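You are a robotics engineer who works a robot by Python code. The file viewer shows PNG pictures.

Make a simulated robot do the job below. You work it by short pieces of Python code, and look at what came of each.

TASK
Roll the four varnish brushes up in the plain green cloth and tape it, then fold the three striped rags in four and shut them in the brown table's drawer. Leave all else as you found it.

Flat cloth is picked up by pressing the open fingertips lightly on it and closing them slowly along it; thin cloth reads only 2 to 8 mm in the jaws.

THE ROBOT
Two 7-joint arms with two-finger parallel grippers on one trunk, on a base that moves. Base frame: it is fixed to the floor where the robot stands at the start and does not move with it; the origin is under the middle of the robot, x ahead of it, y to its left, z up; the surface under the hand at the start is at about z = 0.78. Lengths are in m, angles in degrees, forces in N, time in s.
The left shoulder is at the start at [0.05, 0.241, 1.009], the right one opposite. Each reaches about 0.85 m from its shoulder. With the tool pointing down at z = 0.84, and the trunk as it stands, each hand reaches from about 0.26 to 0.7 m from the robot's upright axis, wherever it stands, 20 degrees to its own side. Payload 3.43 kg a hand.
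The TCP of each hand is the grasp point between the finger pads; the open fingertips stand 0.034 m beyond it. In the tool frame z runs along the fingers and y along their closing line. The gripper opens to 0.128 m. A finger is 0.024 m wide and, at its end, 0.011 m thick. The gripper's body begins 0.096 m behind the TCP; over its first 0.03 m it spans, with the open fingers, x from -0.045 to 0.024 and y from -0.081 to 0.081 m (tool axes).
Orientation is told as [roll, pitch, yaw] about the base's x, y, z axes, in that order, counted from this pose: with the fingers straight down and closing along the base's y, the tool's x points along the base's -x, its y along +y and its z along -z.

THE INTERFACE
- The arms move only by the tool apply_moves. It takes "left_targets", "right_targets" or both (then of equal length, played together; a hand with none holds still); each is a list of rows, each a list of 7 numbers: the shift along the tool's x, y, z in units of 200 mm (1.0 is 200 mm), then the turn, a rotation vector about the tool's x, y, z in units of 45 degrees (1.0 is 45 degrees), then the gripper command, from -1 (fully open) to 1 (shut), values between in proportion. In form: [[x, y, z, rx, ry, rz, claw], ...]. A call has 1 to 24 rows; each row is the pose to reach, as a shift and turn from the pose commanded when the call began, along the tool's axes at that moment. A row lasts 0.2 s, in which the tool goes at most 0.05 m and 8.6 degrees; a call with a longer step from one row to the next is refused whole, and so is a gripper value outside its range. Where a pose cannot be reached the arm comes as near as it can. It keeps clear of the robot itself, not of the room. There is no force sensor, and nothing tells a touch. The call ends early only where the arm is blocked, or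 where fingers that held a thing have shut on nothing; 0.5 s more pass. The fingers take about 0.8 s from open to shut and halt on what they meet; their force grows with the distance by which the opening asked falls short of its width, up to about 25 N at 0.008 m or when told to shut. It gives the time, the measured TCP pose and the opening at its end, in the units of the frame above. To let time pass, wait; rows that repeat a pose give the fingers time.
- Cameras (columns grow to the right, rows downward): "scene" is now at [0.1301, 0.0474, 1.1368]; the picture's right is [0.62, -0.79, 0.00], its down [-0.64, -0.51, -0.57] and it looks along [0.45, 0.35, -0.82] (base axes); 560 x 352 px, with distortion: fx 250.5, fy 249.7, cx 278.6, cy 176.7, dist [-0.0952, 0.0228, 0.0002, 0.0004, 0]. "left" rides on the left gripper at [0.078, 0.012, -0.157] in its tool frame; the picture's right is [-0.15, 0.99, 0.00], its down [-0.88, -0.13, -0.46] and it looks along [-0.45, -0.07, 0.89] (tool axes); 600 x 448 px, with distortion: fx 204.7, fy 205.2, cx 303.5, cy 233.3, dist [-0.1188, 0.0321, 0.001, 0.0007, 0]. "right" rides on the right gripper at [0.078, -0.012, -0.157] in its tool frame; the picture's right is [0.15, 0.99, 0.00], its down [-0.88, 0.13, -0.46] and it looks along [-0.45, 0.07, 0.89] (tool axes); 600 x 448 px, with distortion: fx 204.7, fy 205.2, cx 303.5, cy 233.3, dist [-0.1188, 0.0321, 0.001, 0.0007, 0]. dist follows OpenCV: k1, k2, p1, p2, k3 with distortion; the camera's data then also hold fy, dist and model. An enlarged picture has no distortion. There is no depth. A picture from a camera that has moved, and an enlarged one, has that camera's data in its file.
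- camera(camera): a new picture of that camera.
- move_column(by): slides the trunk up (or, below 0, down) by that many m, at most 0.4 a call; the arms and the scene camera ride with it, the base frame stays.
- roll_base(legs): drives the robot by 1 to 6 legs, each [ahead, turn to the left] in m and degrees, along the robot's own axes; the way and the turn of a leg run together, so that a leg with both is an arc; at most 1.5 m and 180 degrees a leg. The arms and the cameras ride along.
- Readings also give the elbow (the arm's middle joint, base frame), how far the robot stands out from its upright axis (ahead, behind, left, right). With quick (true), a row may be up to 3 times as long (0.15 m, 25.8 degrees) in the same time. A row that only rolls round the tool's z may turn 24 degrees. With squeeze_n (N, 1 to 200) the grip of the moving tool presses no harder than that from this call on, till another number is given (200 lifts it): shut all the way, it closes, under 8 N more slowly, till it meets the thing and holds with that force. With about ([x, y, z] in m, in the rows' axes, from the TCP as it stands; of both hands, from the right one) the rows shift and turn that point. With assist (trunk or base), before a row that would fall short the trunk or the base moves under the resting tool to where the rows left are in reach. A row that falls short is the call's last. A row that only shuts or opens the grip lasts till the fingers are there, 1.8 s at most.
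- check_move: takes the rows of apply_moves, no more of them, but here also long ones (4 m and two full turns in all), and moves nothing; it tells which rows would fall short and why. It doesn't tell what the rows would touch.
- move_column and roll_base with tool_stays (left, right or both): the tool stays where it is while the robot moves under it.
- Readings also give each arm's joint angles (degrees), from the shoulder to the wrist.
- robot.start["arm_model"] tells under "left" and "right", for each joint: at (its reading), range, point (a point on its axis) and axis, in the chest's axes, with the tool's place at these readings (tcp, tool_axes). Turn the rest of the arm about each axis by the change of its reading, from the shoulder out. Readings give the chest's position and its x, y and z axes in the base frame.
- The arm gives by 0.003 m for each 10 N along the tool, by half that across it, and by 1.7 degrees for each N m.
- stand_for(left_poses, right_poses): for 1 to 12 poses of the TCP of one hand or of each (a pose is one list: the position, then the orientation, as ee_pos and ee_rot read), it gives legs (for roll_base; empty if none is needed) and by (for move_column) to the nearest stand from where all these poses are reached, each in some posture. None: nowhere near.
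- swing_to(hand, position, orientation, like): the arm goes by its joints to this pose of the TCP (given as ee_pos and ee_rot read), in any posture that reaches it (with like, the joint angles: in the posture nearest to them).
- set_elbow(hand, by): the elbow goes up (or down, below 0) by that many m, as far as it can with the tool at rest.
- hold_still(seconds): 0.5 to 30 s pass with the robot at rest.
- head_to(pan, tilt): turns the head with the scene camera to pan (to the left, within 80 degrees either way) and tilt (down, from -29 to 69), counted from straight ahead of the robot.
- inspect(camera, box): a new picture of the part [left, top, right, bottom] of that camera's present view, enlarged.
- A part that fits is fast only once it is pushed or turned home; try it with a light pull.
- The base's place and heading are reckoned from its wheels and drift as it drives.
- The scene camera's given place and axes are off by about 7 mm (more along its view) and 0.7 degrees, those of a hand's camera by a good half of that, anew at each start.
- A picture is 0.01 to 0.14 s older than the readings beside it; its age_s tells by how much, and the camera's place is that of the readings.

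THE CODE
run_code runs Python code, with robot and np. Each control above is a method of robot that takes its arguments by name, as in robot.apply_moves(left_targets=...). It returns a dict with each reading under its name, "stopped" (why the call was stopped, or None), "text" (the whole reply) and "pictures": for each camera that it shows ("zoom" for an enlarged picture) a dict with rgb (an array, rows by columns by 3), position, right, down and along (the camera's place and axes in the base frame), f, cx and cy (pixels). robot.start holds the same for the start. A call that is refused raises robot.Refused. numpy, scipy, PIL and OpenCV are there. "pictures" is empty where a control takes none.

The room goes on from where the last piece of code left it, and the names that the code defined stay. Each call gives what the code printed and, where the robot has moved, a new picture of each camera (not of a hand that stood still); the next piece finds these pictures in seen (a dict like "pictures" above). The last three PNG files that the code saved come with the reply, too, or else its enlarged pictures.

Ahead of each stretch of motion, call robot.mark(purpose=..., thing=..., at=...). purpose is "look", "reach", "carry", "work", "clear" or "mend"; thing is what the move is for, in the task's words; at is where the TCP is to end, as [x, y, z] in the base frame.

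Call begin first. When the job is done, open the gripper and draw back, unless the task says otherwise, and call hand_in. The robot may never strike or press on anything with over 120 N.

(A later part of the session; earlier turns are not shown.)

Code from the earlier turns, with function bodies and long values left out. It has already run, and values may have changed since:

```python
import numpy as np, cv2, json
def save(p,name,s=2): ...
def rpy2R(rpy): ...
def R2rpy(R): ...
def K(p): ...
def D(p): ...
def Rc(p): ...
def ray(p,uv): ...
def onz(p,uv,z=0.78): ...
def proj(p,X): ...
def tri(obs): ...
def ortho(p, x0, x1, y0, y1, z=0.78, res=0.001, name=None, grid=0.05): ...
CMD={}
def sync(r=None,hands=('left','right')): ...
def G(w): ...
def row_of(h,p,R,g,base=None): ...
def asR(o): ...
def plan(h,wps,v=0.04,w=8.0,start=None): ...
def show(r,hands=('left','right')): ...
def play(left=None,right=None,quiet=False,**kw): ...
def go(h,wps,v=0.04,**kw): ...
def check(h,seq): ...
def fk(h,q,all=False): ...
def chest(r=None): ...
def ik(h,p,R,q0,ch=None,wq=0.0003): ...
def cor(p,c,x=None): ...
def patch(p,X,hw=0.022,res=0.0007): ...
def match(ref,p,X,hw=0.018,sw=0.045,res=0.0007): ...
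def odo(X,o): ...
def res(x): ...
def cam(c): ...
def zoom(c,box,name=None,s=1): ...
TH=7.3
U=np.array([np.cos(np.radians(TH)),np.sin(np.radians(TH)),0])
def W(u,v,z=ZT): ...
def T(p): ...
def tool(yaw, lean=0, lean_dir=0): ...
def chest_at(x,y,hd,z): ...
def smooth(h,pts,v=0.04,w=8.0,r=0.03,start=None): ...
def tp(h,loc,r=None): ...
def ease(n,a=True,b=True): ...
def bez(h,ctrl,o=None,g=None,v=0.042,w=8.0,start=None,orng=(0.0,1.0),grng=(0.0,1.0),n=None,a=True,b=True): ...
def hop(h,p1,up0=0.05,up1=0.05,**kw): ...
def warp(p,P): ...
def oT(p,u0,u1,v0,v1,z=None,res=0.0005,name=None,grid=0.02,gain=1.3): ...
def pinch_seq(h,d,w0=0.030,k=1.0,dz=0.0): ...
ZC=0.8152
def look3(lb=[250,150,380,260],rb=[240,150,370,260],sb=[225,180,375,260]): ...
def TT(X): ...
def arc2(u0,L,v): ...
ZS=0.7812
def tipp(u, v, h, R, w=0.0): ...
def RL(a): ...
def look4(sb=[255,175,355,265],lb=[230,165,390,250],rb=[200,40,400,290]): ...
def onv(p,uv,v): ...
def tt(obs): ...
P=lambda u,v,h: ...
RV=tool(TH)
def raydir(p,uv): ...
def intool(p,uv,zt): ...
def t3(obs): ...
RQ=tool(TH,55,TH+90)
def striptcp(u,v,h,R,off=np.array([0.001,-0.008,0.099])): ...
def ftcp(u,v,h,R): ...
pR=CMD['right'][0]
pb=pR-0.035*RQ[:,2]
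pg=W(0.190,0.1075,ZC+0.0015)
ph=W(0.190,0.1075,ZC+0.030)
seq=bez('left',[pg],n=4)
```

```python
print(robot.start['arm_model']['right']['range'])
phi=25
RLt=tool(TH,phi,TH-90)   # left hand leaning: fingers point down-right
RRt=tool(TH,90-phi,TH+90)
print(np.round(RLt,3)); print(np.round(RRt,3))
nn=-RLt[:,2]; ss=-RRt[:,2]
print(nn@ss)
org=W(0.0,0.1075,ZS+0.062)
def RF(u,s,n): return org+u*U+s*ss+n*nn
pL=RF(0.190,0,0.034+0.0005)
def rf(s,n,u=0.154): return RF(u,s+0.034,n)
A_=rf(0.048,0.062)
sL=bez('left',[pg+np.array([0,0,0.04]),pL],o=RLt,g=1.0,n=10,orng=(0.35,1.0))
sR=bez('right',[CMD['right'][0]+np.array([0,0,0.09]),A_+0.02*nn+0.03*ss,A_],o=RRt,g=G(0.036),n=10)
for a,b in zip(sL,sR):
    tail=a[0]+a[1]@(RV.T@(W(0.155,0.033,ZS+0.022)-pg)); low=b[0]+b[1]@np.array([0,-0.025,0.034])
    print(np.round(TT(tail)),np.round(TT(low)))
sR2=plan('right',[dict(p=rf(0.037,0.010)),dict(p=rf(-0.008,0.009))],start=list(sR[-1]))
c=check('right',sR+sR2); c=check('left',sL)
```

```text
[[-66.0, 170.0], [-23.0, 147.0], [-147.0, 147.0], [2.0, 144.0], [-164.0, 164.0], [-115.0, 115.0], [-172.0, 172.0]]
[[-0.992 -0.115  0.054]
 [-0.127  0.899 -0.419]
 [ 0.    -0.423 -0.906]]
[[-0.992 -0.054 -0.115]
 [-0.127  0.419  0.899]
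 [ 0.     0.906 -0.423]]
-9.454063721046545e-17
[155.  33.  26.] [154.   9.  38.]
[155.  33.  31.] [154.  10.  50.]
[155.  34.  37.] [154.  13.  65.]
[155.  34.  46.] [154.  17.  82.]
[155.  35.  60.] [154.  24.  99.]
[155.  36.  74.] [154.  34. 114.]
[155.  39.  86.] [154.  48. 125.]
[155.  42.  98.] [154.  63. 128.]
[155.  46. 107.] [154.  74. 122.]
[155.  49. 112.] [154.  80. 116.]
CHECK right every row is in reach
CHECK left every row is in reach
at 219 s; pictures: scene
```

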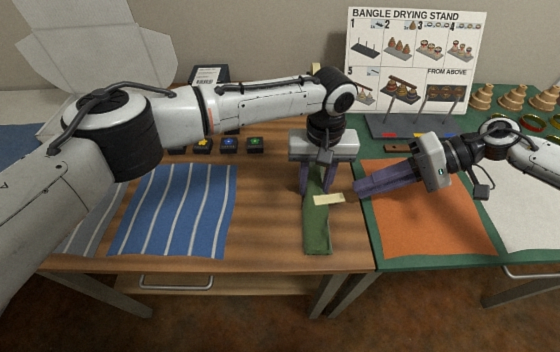

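```python
robot.mark(purpose='work',thing='tape',at=[float(x) for x in rf(-0.008,0.009)])
r=play(left=sL,right=sR)
zs=zoom('scene',[275,130,385,260],'a.png',2)
zl=zoom('left',[220,140,370,250],'b.png',2)
zr=zoom('right',[220,140,350,250],'c.png',2)
```

```text
t=221.5 stopped=None
 left pos [0.6129, -0.0097, 0.8738] rot [-24.6, -0.1, 7.2] open 0.0412 joints [79.3, 14.0, -82.8, 79.6, 89.8, -70.3, 63.0] elbow [0.422, 0.33, 1.079]
 right pos [0.5861, -0.0758, 0.9342] rot [65.1, 0.1, 7.5] open 0.0345 joints [57.7, 58.2, -64.6, 96.4, -45.5, 58.8, -164.8] elbow [0.378, -0.473, 1.044]
at 222 s; pictures: scene, right, left, a.png, b.png, c.png
```

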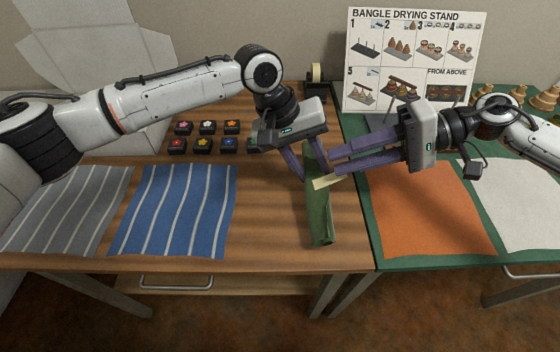

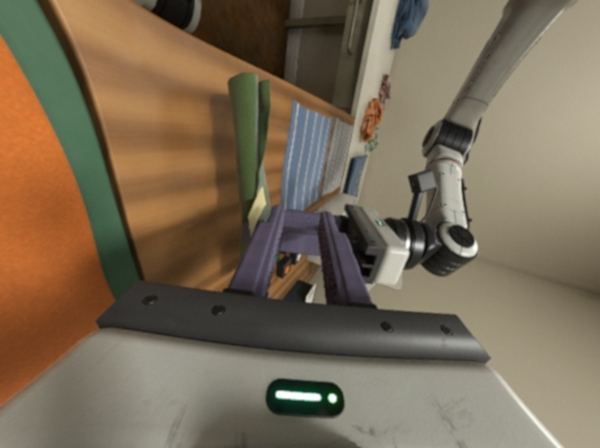

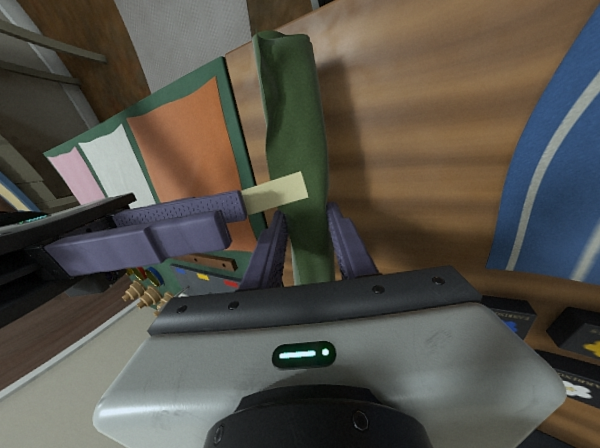

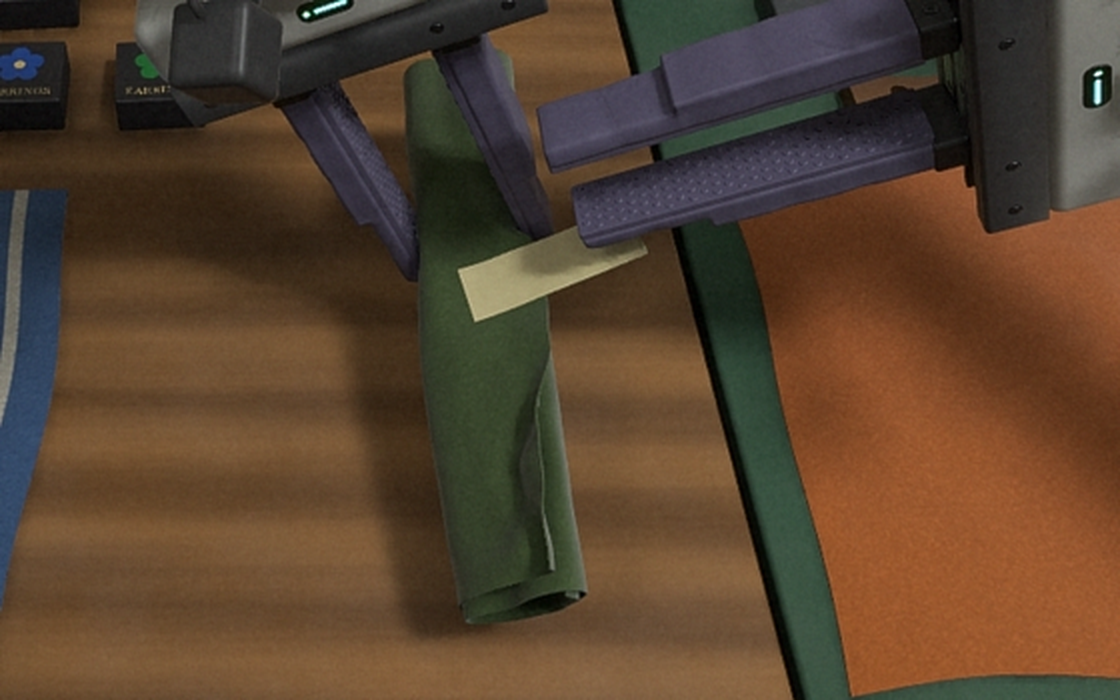

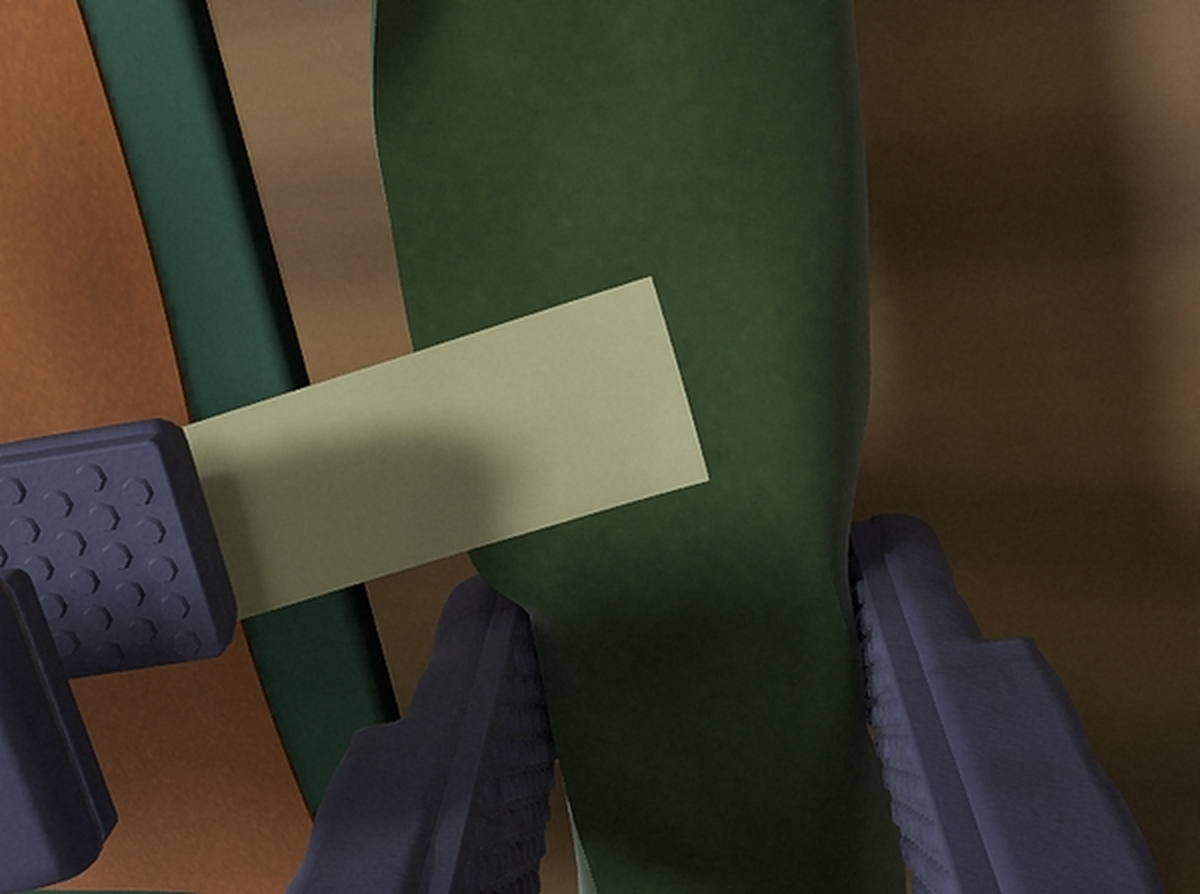

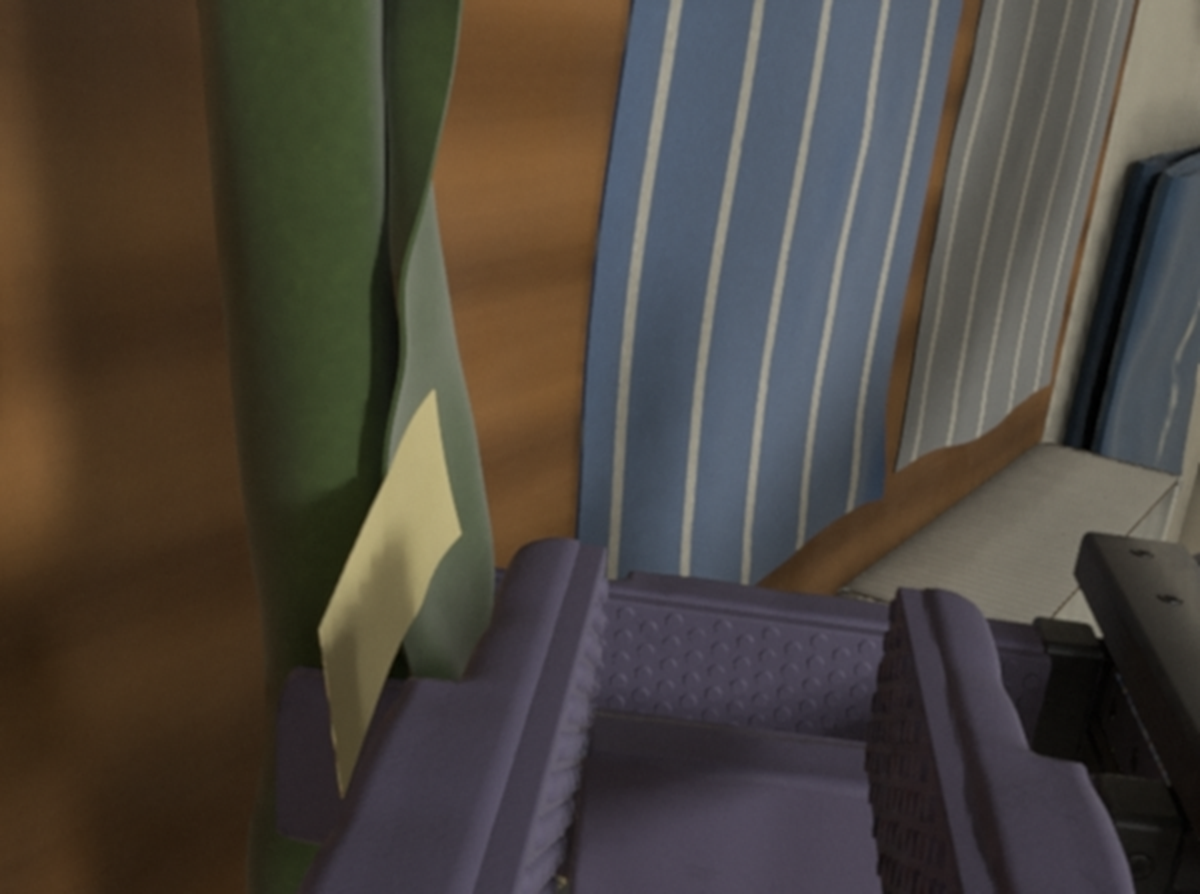

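```python
def inRF(X): 
    d=X-org; return np.round(np.array([d@U,d@ss,d@nn])*1e3,1)
def ons(p,uv,s):
    c=np.array(p['position']); d=raydir(p,uv)
    t=(s-(c-org)@ss)/(d@ss); return c+t*d
for uv in [(108,100),(118,200),(124,260),(132,310)]:
    print(uv,[inRF(ons(zr,uv,s)) for s in (-0.015,0,0.015)])
print('tape left near',inRF(t3([(zr,(217,195)),(zl,(326,138))])),'left far',inRF(t3([(zr,(231,266)),(zl,(354,240))])))
print('tail near',inRF(t3([(zr,(159,316)),(zs,(324,126))])))
print('flap edge near',inRF(t3([(zr,(193,240)),(zl,(207,175))])))
print('left finger',inRF(ons(zr,(145,337),0.03)))
```

```text
(108, 100) [array([119.3, -15. , -22.7]), array([116.6,   0. , -18.2]), array([114. ,  15. , -13.6])]
(118, 200) [array([149.2, -15. , -19.9]), array([144.8,   0. , -15.5]), array([140.4,  15. , -11.2])]
(124, 260) [array([168.9, -15. , -18.1]), array([163.3,   0. , -13.8]), array([157.7,  15. ,  -9.6])]
(132, 310) [array([186.3, -15. , -15.5]), array([179.6,   0. , -11.4]), array([173. ,  15. ,  -7.3])]
tape left near [140.6  -4.1  12.9] left far [163.9  -7.3  18. ]
tail near [149.7  68.3  13.2]
flap edge near [145.3  25.5  11.9]
left finger [174.   30.    0.5]
at 222 s; pictures: none, as the robot has not moved
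```

```python
B_=rf(0.034,0.002,0.157)
seq=bez('right',[rf(0.046,0.025,0.157),rf(0.044,0.004,0.157),B_],g=G(0.042),n=7)
r=play(right=seq)
zs=zoom('scene',[275,130,385,260],'a.png',2)
zl=zoom('left',[220,140,370,250],'b.png',2)
zr=zoom('right',[240,140,370,250],'c.png',2)
```

```text
t=224.3 stopped=None
 right pos [0.5909, -0.0885, 0.8737] rot [65.1, 0.1, 7.4] open 0.0414 joints [48.3, 55.2, -60.5, 89.9, -47.6, 60.7, -172.7] elbow [0.37, -0.465, 1.013]
at 224 s; pictures: scene, right, a.png, b.png, c.png
```

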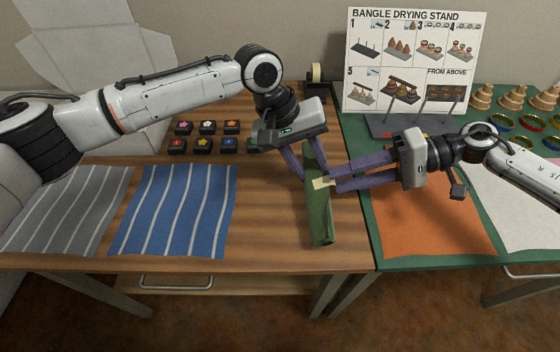

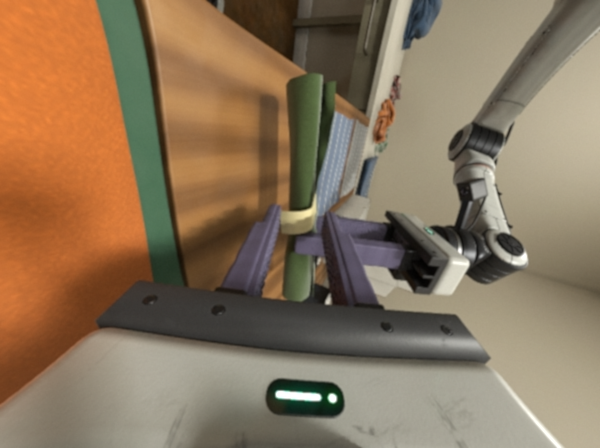

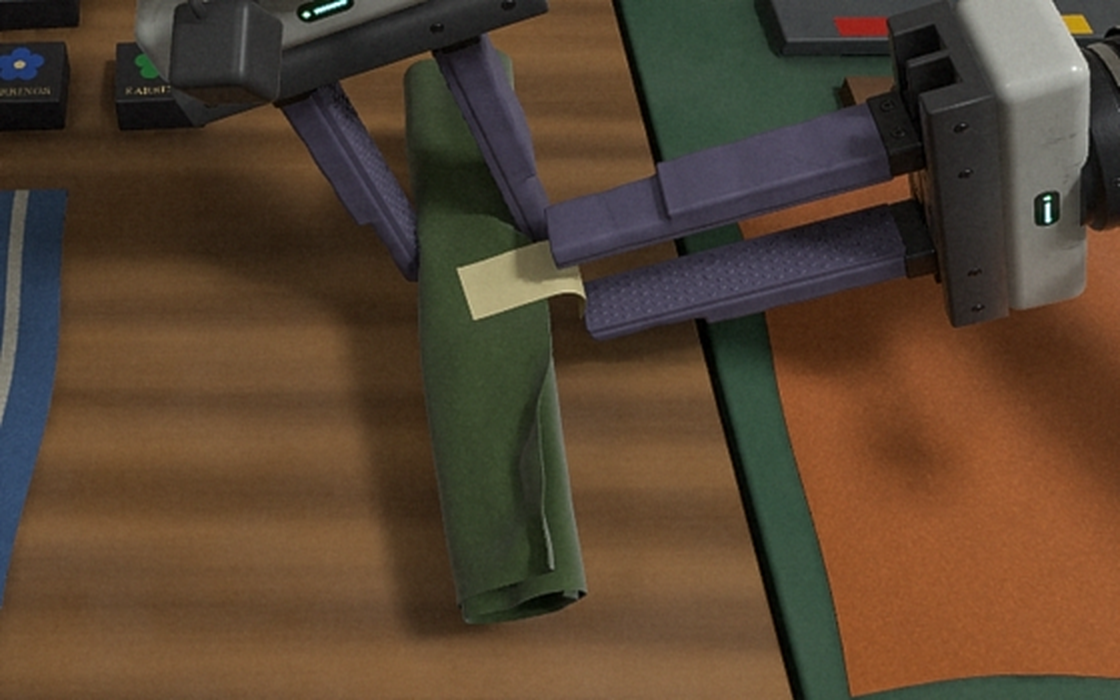

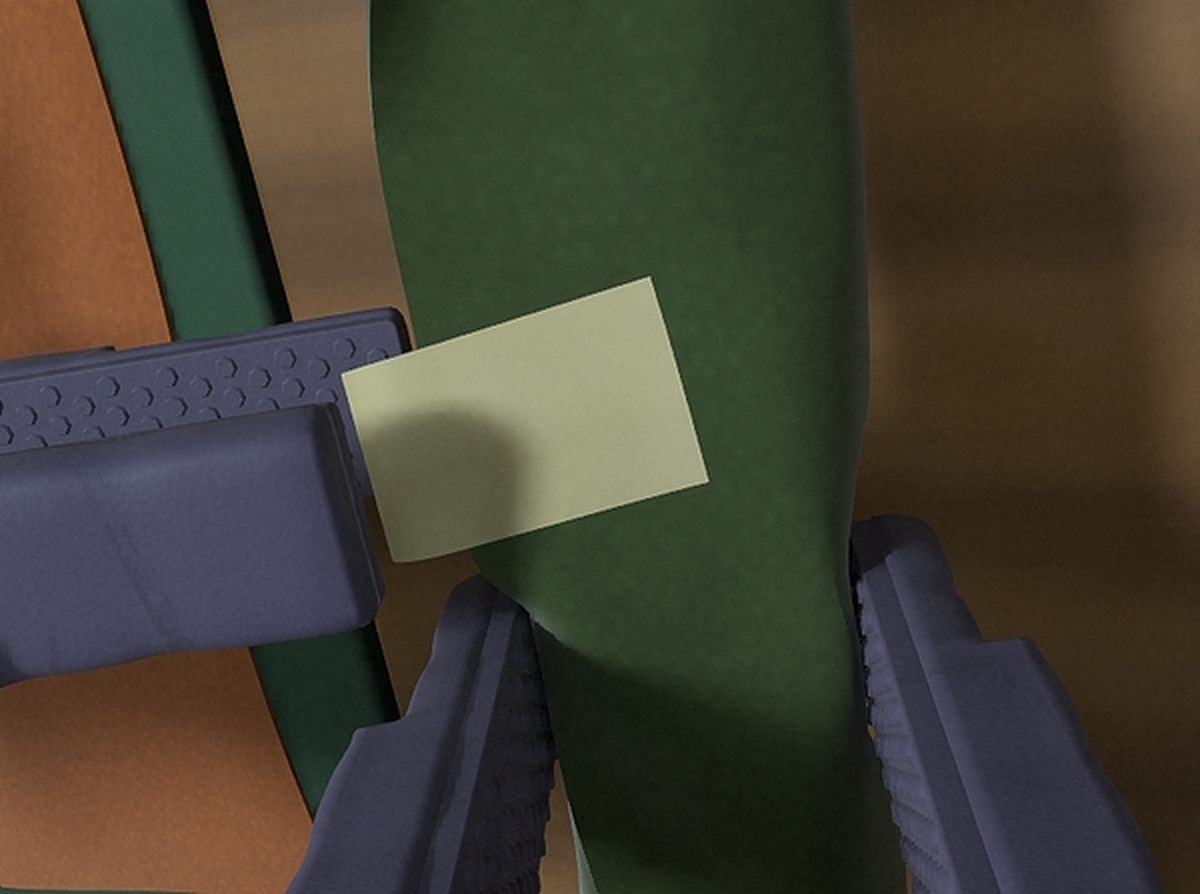

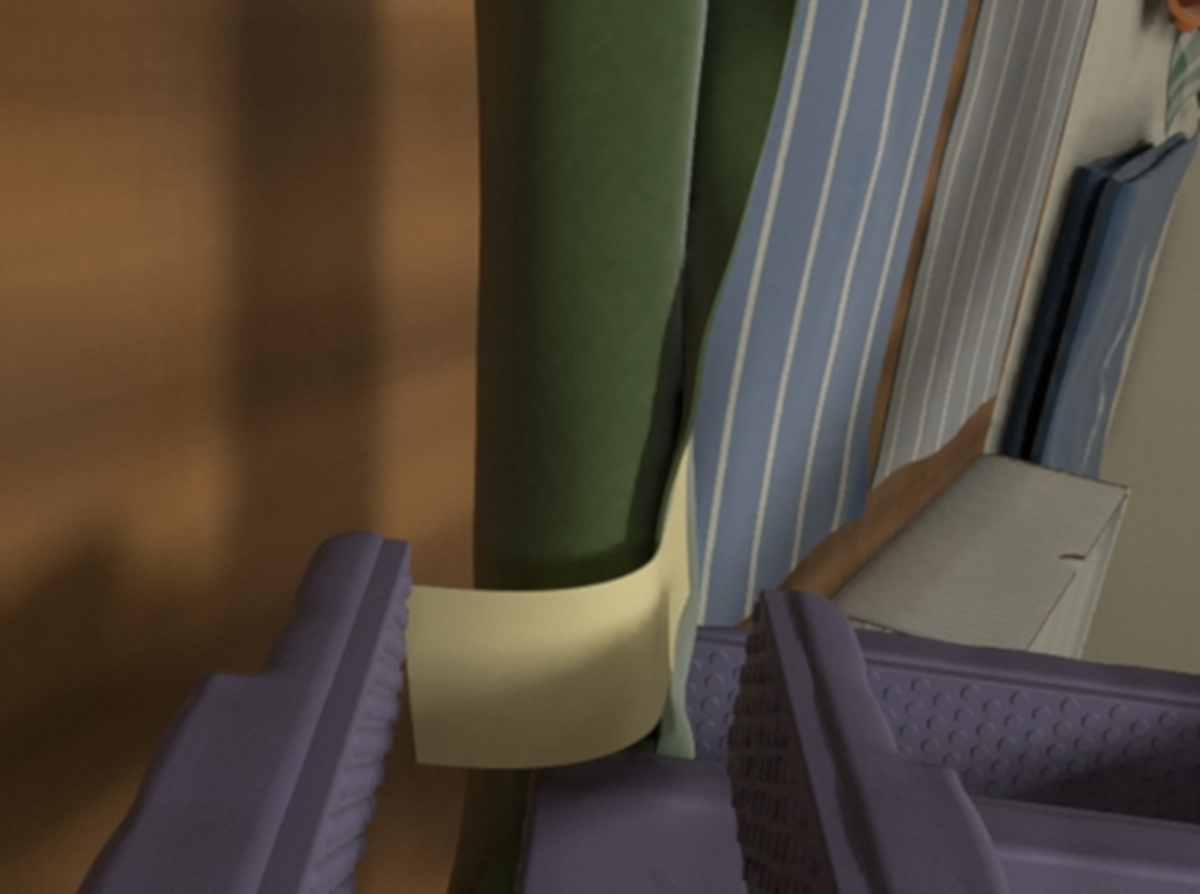

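```python
C_=rf(-0.006,0.0095,0.158)
seq=bez('right',[rf(0.033,0.011,0.158),rf(0.025,0.0095,0.158),C_],g=G(0.042),n=7)
r=play(right=seq)
zs=zoom('scene',[275,130,385,260],'a.png',2)
zl=zoom('left',[220,140,370,250],'b.png',2)
zr=zoom('right',[250,160,360,260],'c.png',2)
```

```text
t=226.1 stopped=None
 right pos [0.5862, -0.049, 0.8638] rot [65.1, 0.1, 7.5] open 0.0414 joints [48.5, 50.9, -62.2, 91.0, -51.3, 56.3, -169.4] elbow [0.382, -0.448, 1.001]
at 226 s; pictures: scene, right, a.png, b.png, c.png
```

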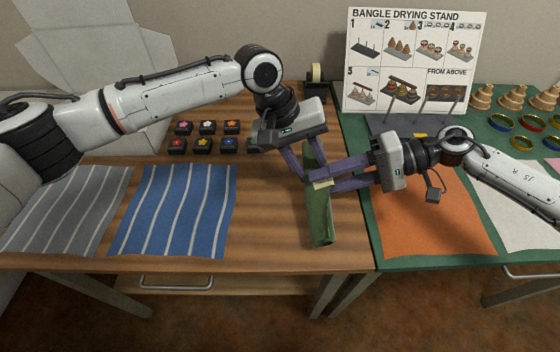

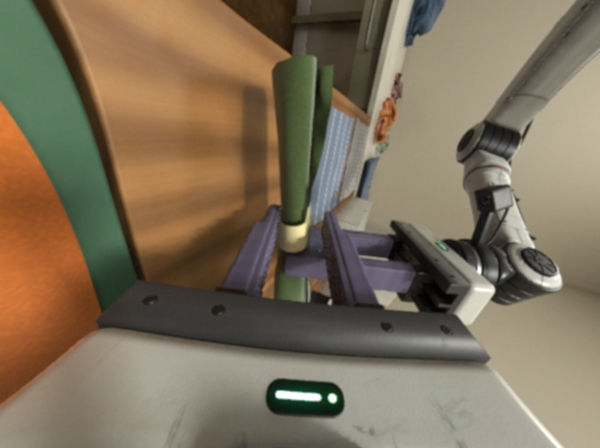

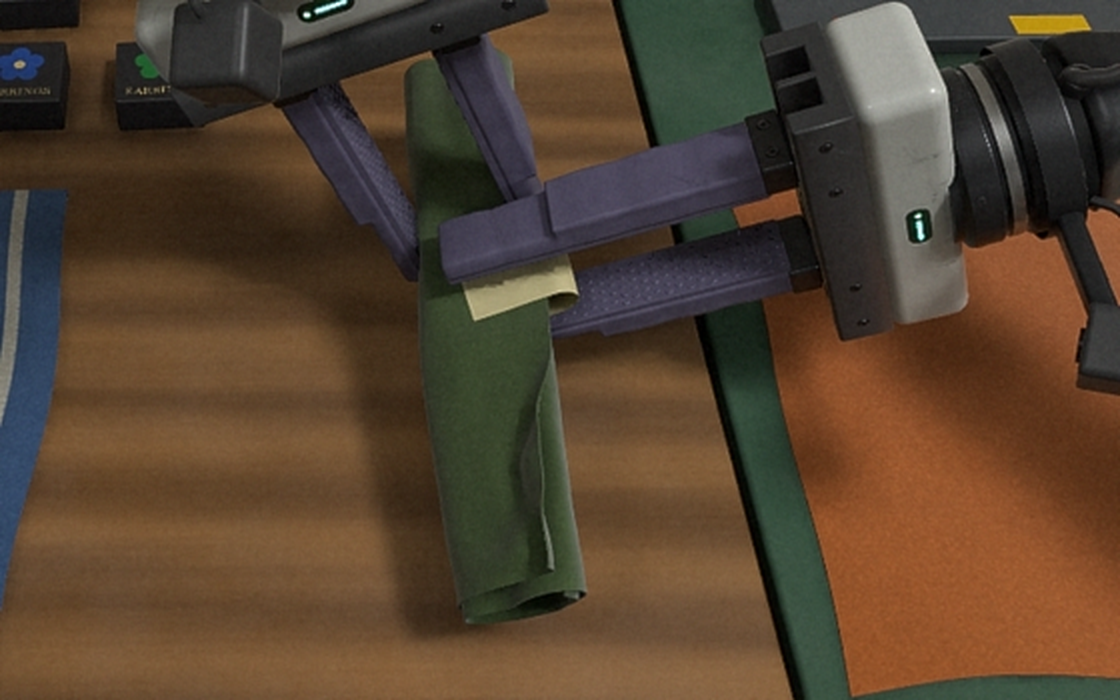

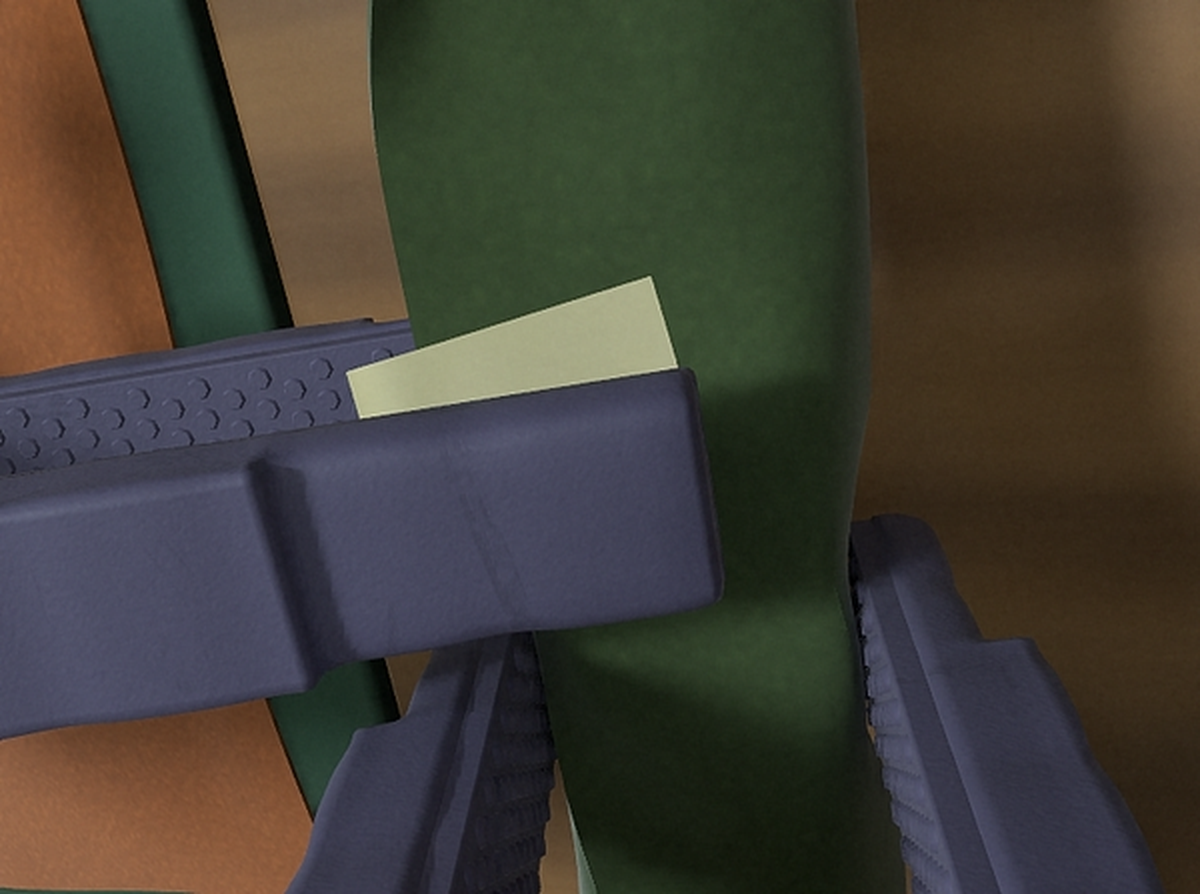

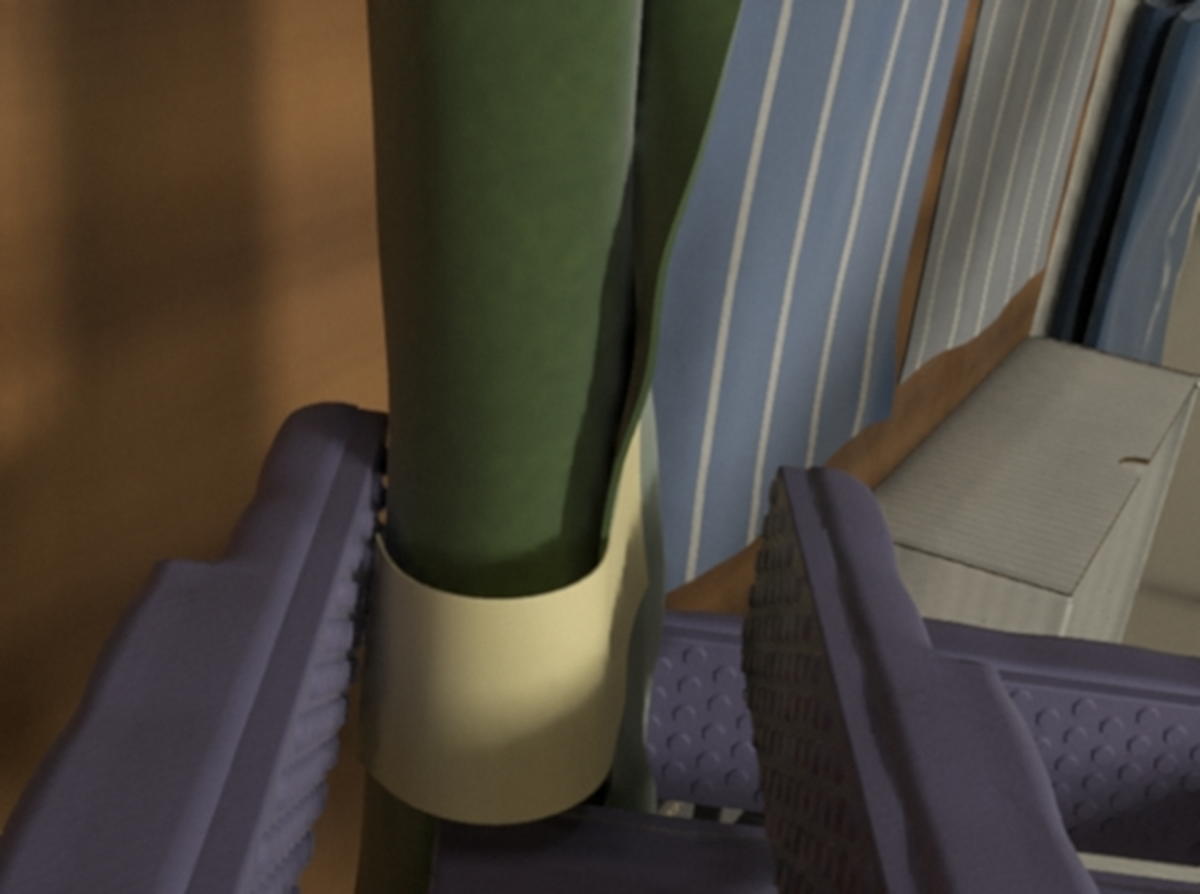

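```python
z4=zoom('right',[268,205,318,260],'a.png',2)
def onu(p,uv,u):
    c=np.array(p['position']); d=raydir(p,uv)
    t=(u-(c-org)@U)/(d@U); return c+t*d
for nm,uv in [('end near',(189,267)),('apex near',(250,299)),('flap edge near',(302,270)),('apex far',(250,412)),('end far',(180,375))]:
    print(nm,[inRF(onu(zr,uv,u)) for u in ((0.146,0.149,0.152) if 'near' in nm else (0.170,0.173,0.176))])
z5=zoom('scene',[312,168,342,198],'b.png',2)
```

```text
end near [array([146. ,  28.4, -10.2]), array([149. ,  21.5, -10.6]), array([152. ,  14.6, -11.1])]
apex near [array([146. ,  38.9,   1.7]), array([149. ,  32.5,   1.8]), array([152. ,  26.1,   1.8])]
flap edge near [array([146. ,  22.9,  11. ]), array([149. ,  15.8,  11.5]), array([152. ,   8.6,  12. ])]
apex far [array([170. ,  37.6,   4.5]), array([173. ,  32.9,   4.6]), array([176. ,  28.1,   4.7])]
end far [array([170. ,  27.1, -10. ]), array([173. ,  22. , -10.4]), array([176. ,  16.9, -10.7])]
at 226 s; pictures: a.png, b.png
```

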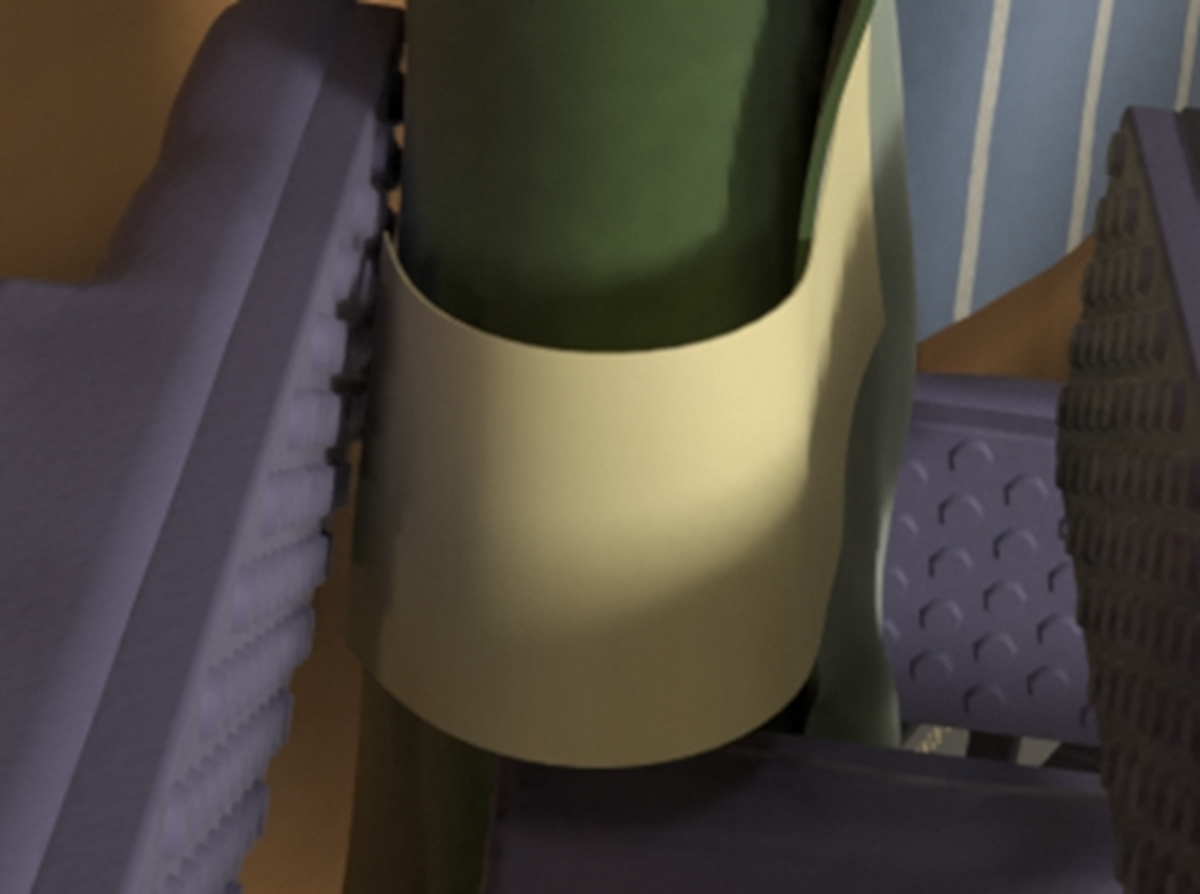

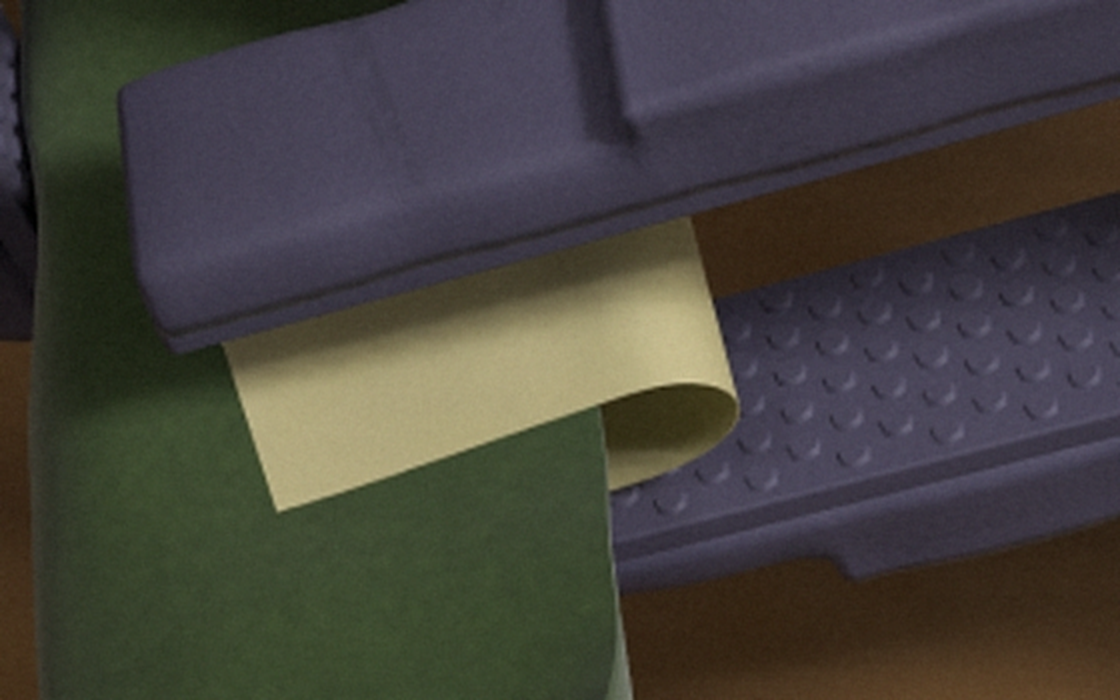

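```python
def lf(s,ni,u=0.158,w=0.0414): return rf(s,ni+w/2,u)
seq=bez('right',[lf(0.035,-0.0105),lf(0.046,-0.008),lf(0.046,0.011),lf(0.034,0.0095),lf(0.0225,0.008)],n=11)
for s_ in seq: print(inRF(s_[0]+0.034*RRt[:,2]-0.0207*nn))
```

```text
[158.   -2.1 -11.1]
[158.    3.4 -11. ]
[158.   10.1 -10.7]
[158.   17.7 -10. ]
[158.   25.7  -8.7]
[158.   33.6  -6. ]
[158.   39.6  -0.7]
[158.   38.1   6.2]
[158.   31.8   8.5]
[158.   26.3   8.4]
[158.   22.5   8. ]
at 226 s; pictures: none, as the robot has not moved
```

```python
r=play(right=seq)
z5=zoom('scene',[305,160,345,200],'a.png',2)
zl=zoom('left',[220,140,370,250],'b.png',2)
z4=zoom('right',[235,165,325,255],'c.png',2)
```

```text
t=228.7 stopped=None
 right pos [0.5893, -0.0666, 0.8927] rot [65.1, 0.1, 7.5] open 0.0414 joints [50.0, 53.8, -59.8, 92.7, -50.2, 59.2, -167.2] elbow [0.378, -0.459, 1.014]
at 229 s; pictures: scene, right, a.png, b.png, c.png
```

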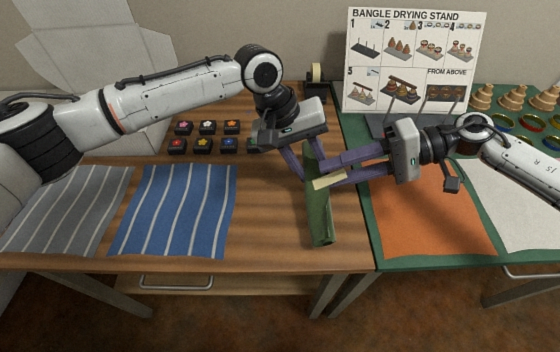

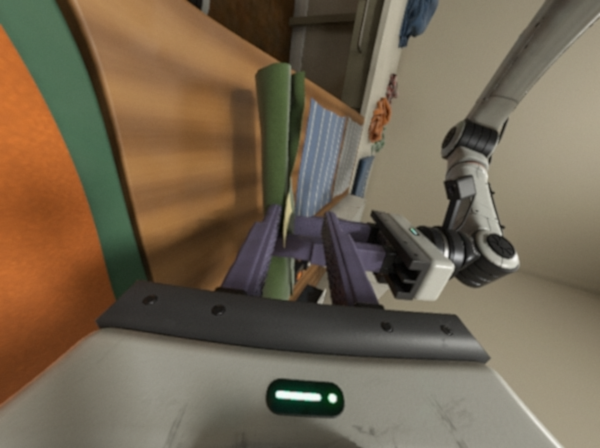

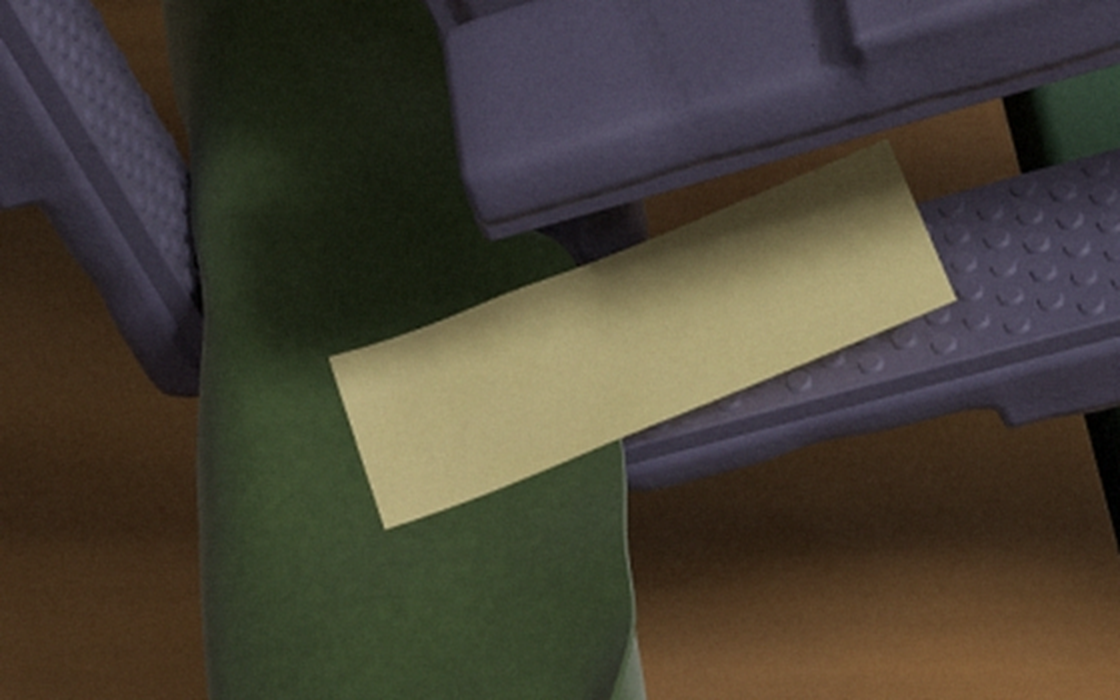

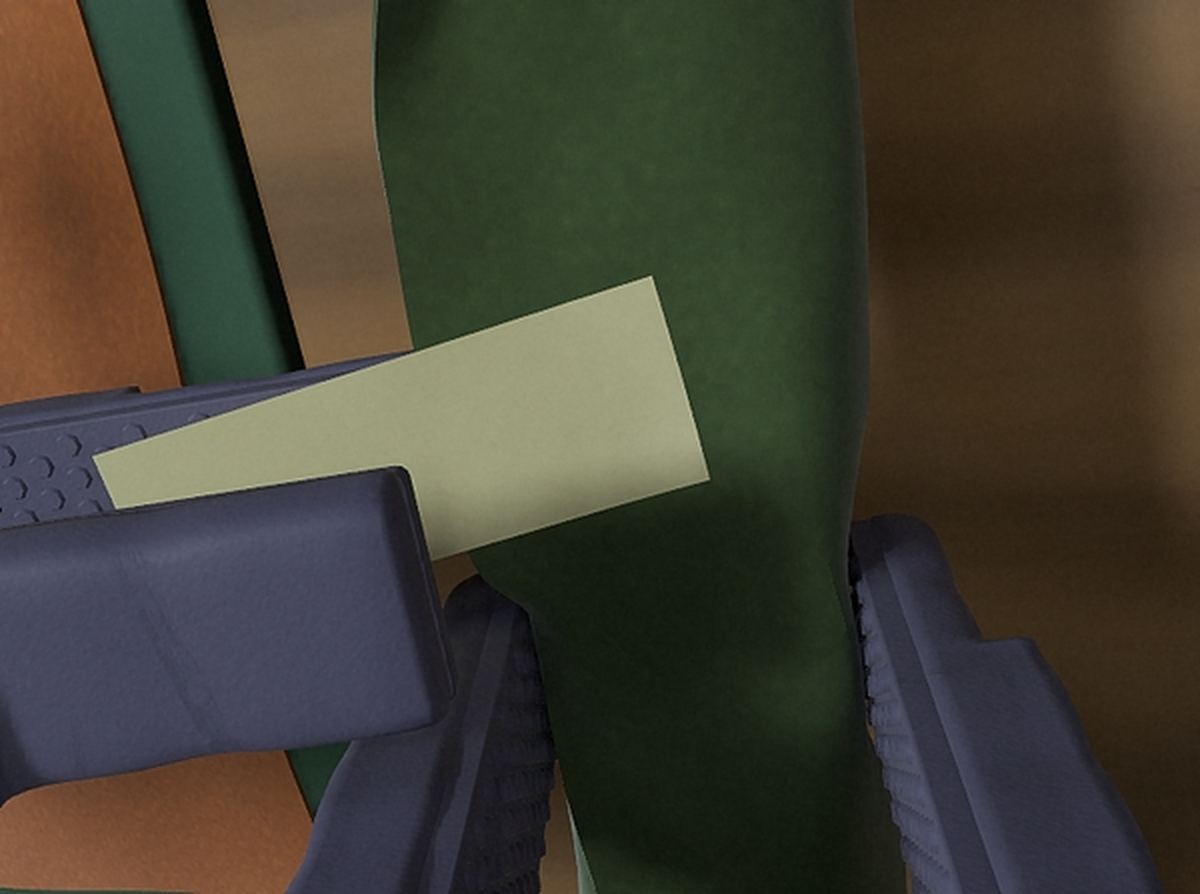

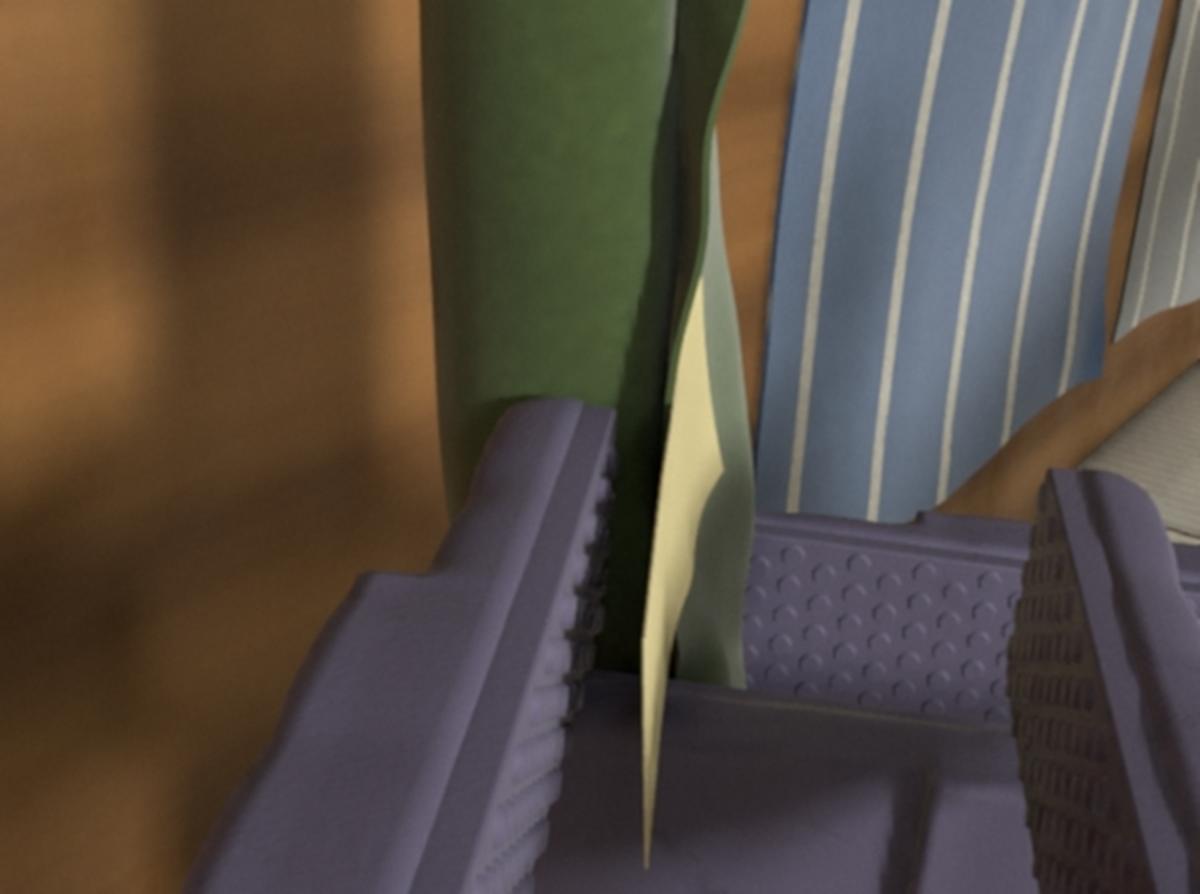

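```python
robot.mark(purpose='mend',thing='tape',at=[float(x) for x in lf(0.0235,0.002)])
s1=bez('right',[lf(0.085,0.004),lf(0.105,0.010),lf(0.095,0.048),lf(0.055,0.036)],n=8,b=False)
s2=bez('right',[lf(0.030,0.034),lf(0.027,0.030),lf(0.026,0.015),lf(0.0235,0.003)],n=8,a=False,start=list(s1[-1]))
seq=s1+s2
for s_ in seq: print(inRF(s_[0]+0.034*RRt[:,2]-0.0207*nn))
```

```text
[158.   30.1   7.6]
[158.   39.7   7.2]
[158.   51.3   7.1]
[158.   64.9   8. ]
[158.   80.   11.6]
[158.   90.   24.6]
[158.   76.4  37.2]
[158.  55.  36.]
[158.   45.3  34.9]
[158.   36.7  32.6]
[158.   30.4  28. ]
[158.   27.3  21.7]
[158.   25.8  15.8]
[158.   24.9  10.6]
[158.   24.1   6.4]
[158.   23.5   3. ]
at 229 s; pictures: none, as the robot has not moved
```

```python
r=play(right=seq)
z5=zoom('scene',[305,160,345,200],'a.png',2)
zl=zoom('left',[220,140,370,250],'b.png',2)
z4=zoom('right',[235,165,325,255],'c.png',2)
```

```text
t=232.4 stopped=None
 right pos [0.5894, -0.0696, 0.8891] rot [65.1, 0.0, 7.3] open 0.0414 joints [49.4, 54.0, -59.6, 92.5, -50.1, 59.2, -168.0] elbow [0.376, -0.46, 1.012]
at 232 s; pictures: scene, right, a.png, b.png, c.png
```

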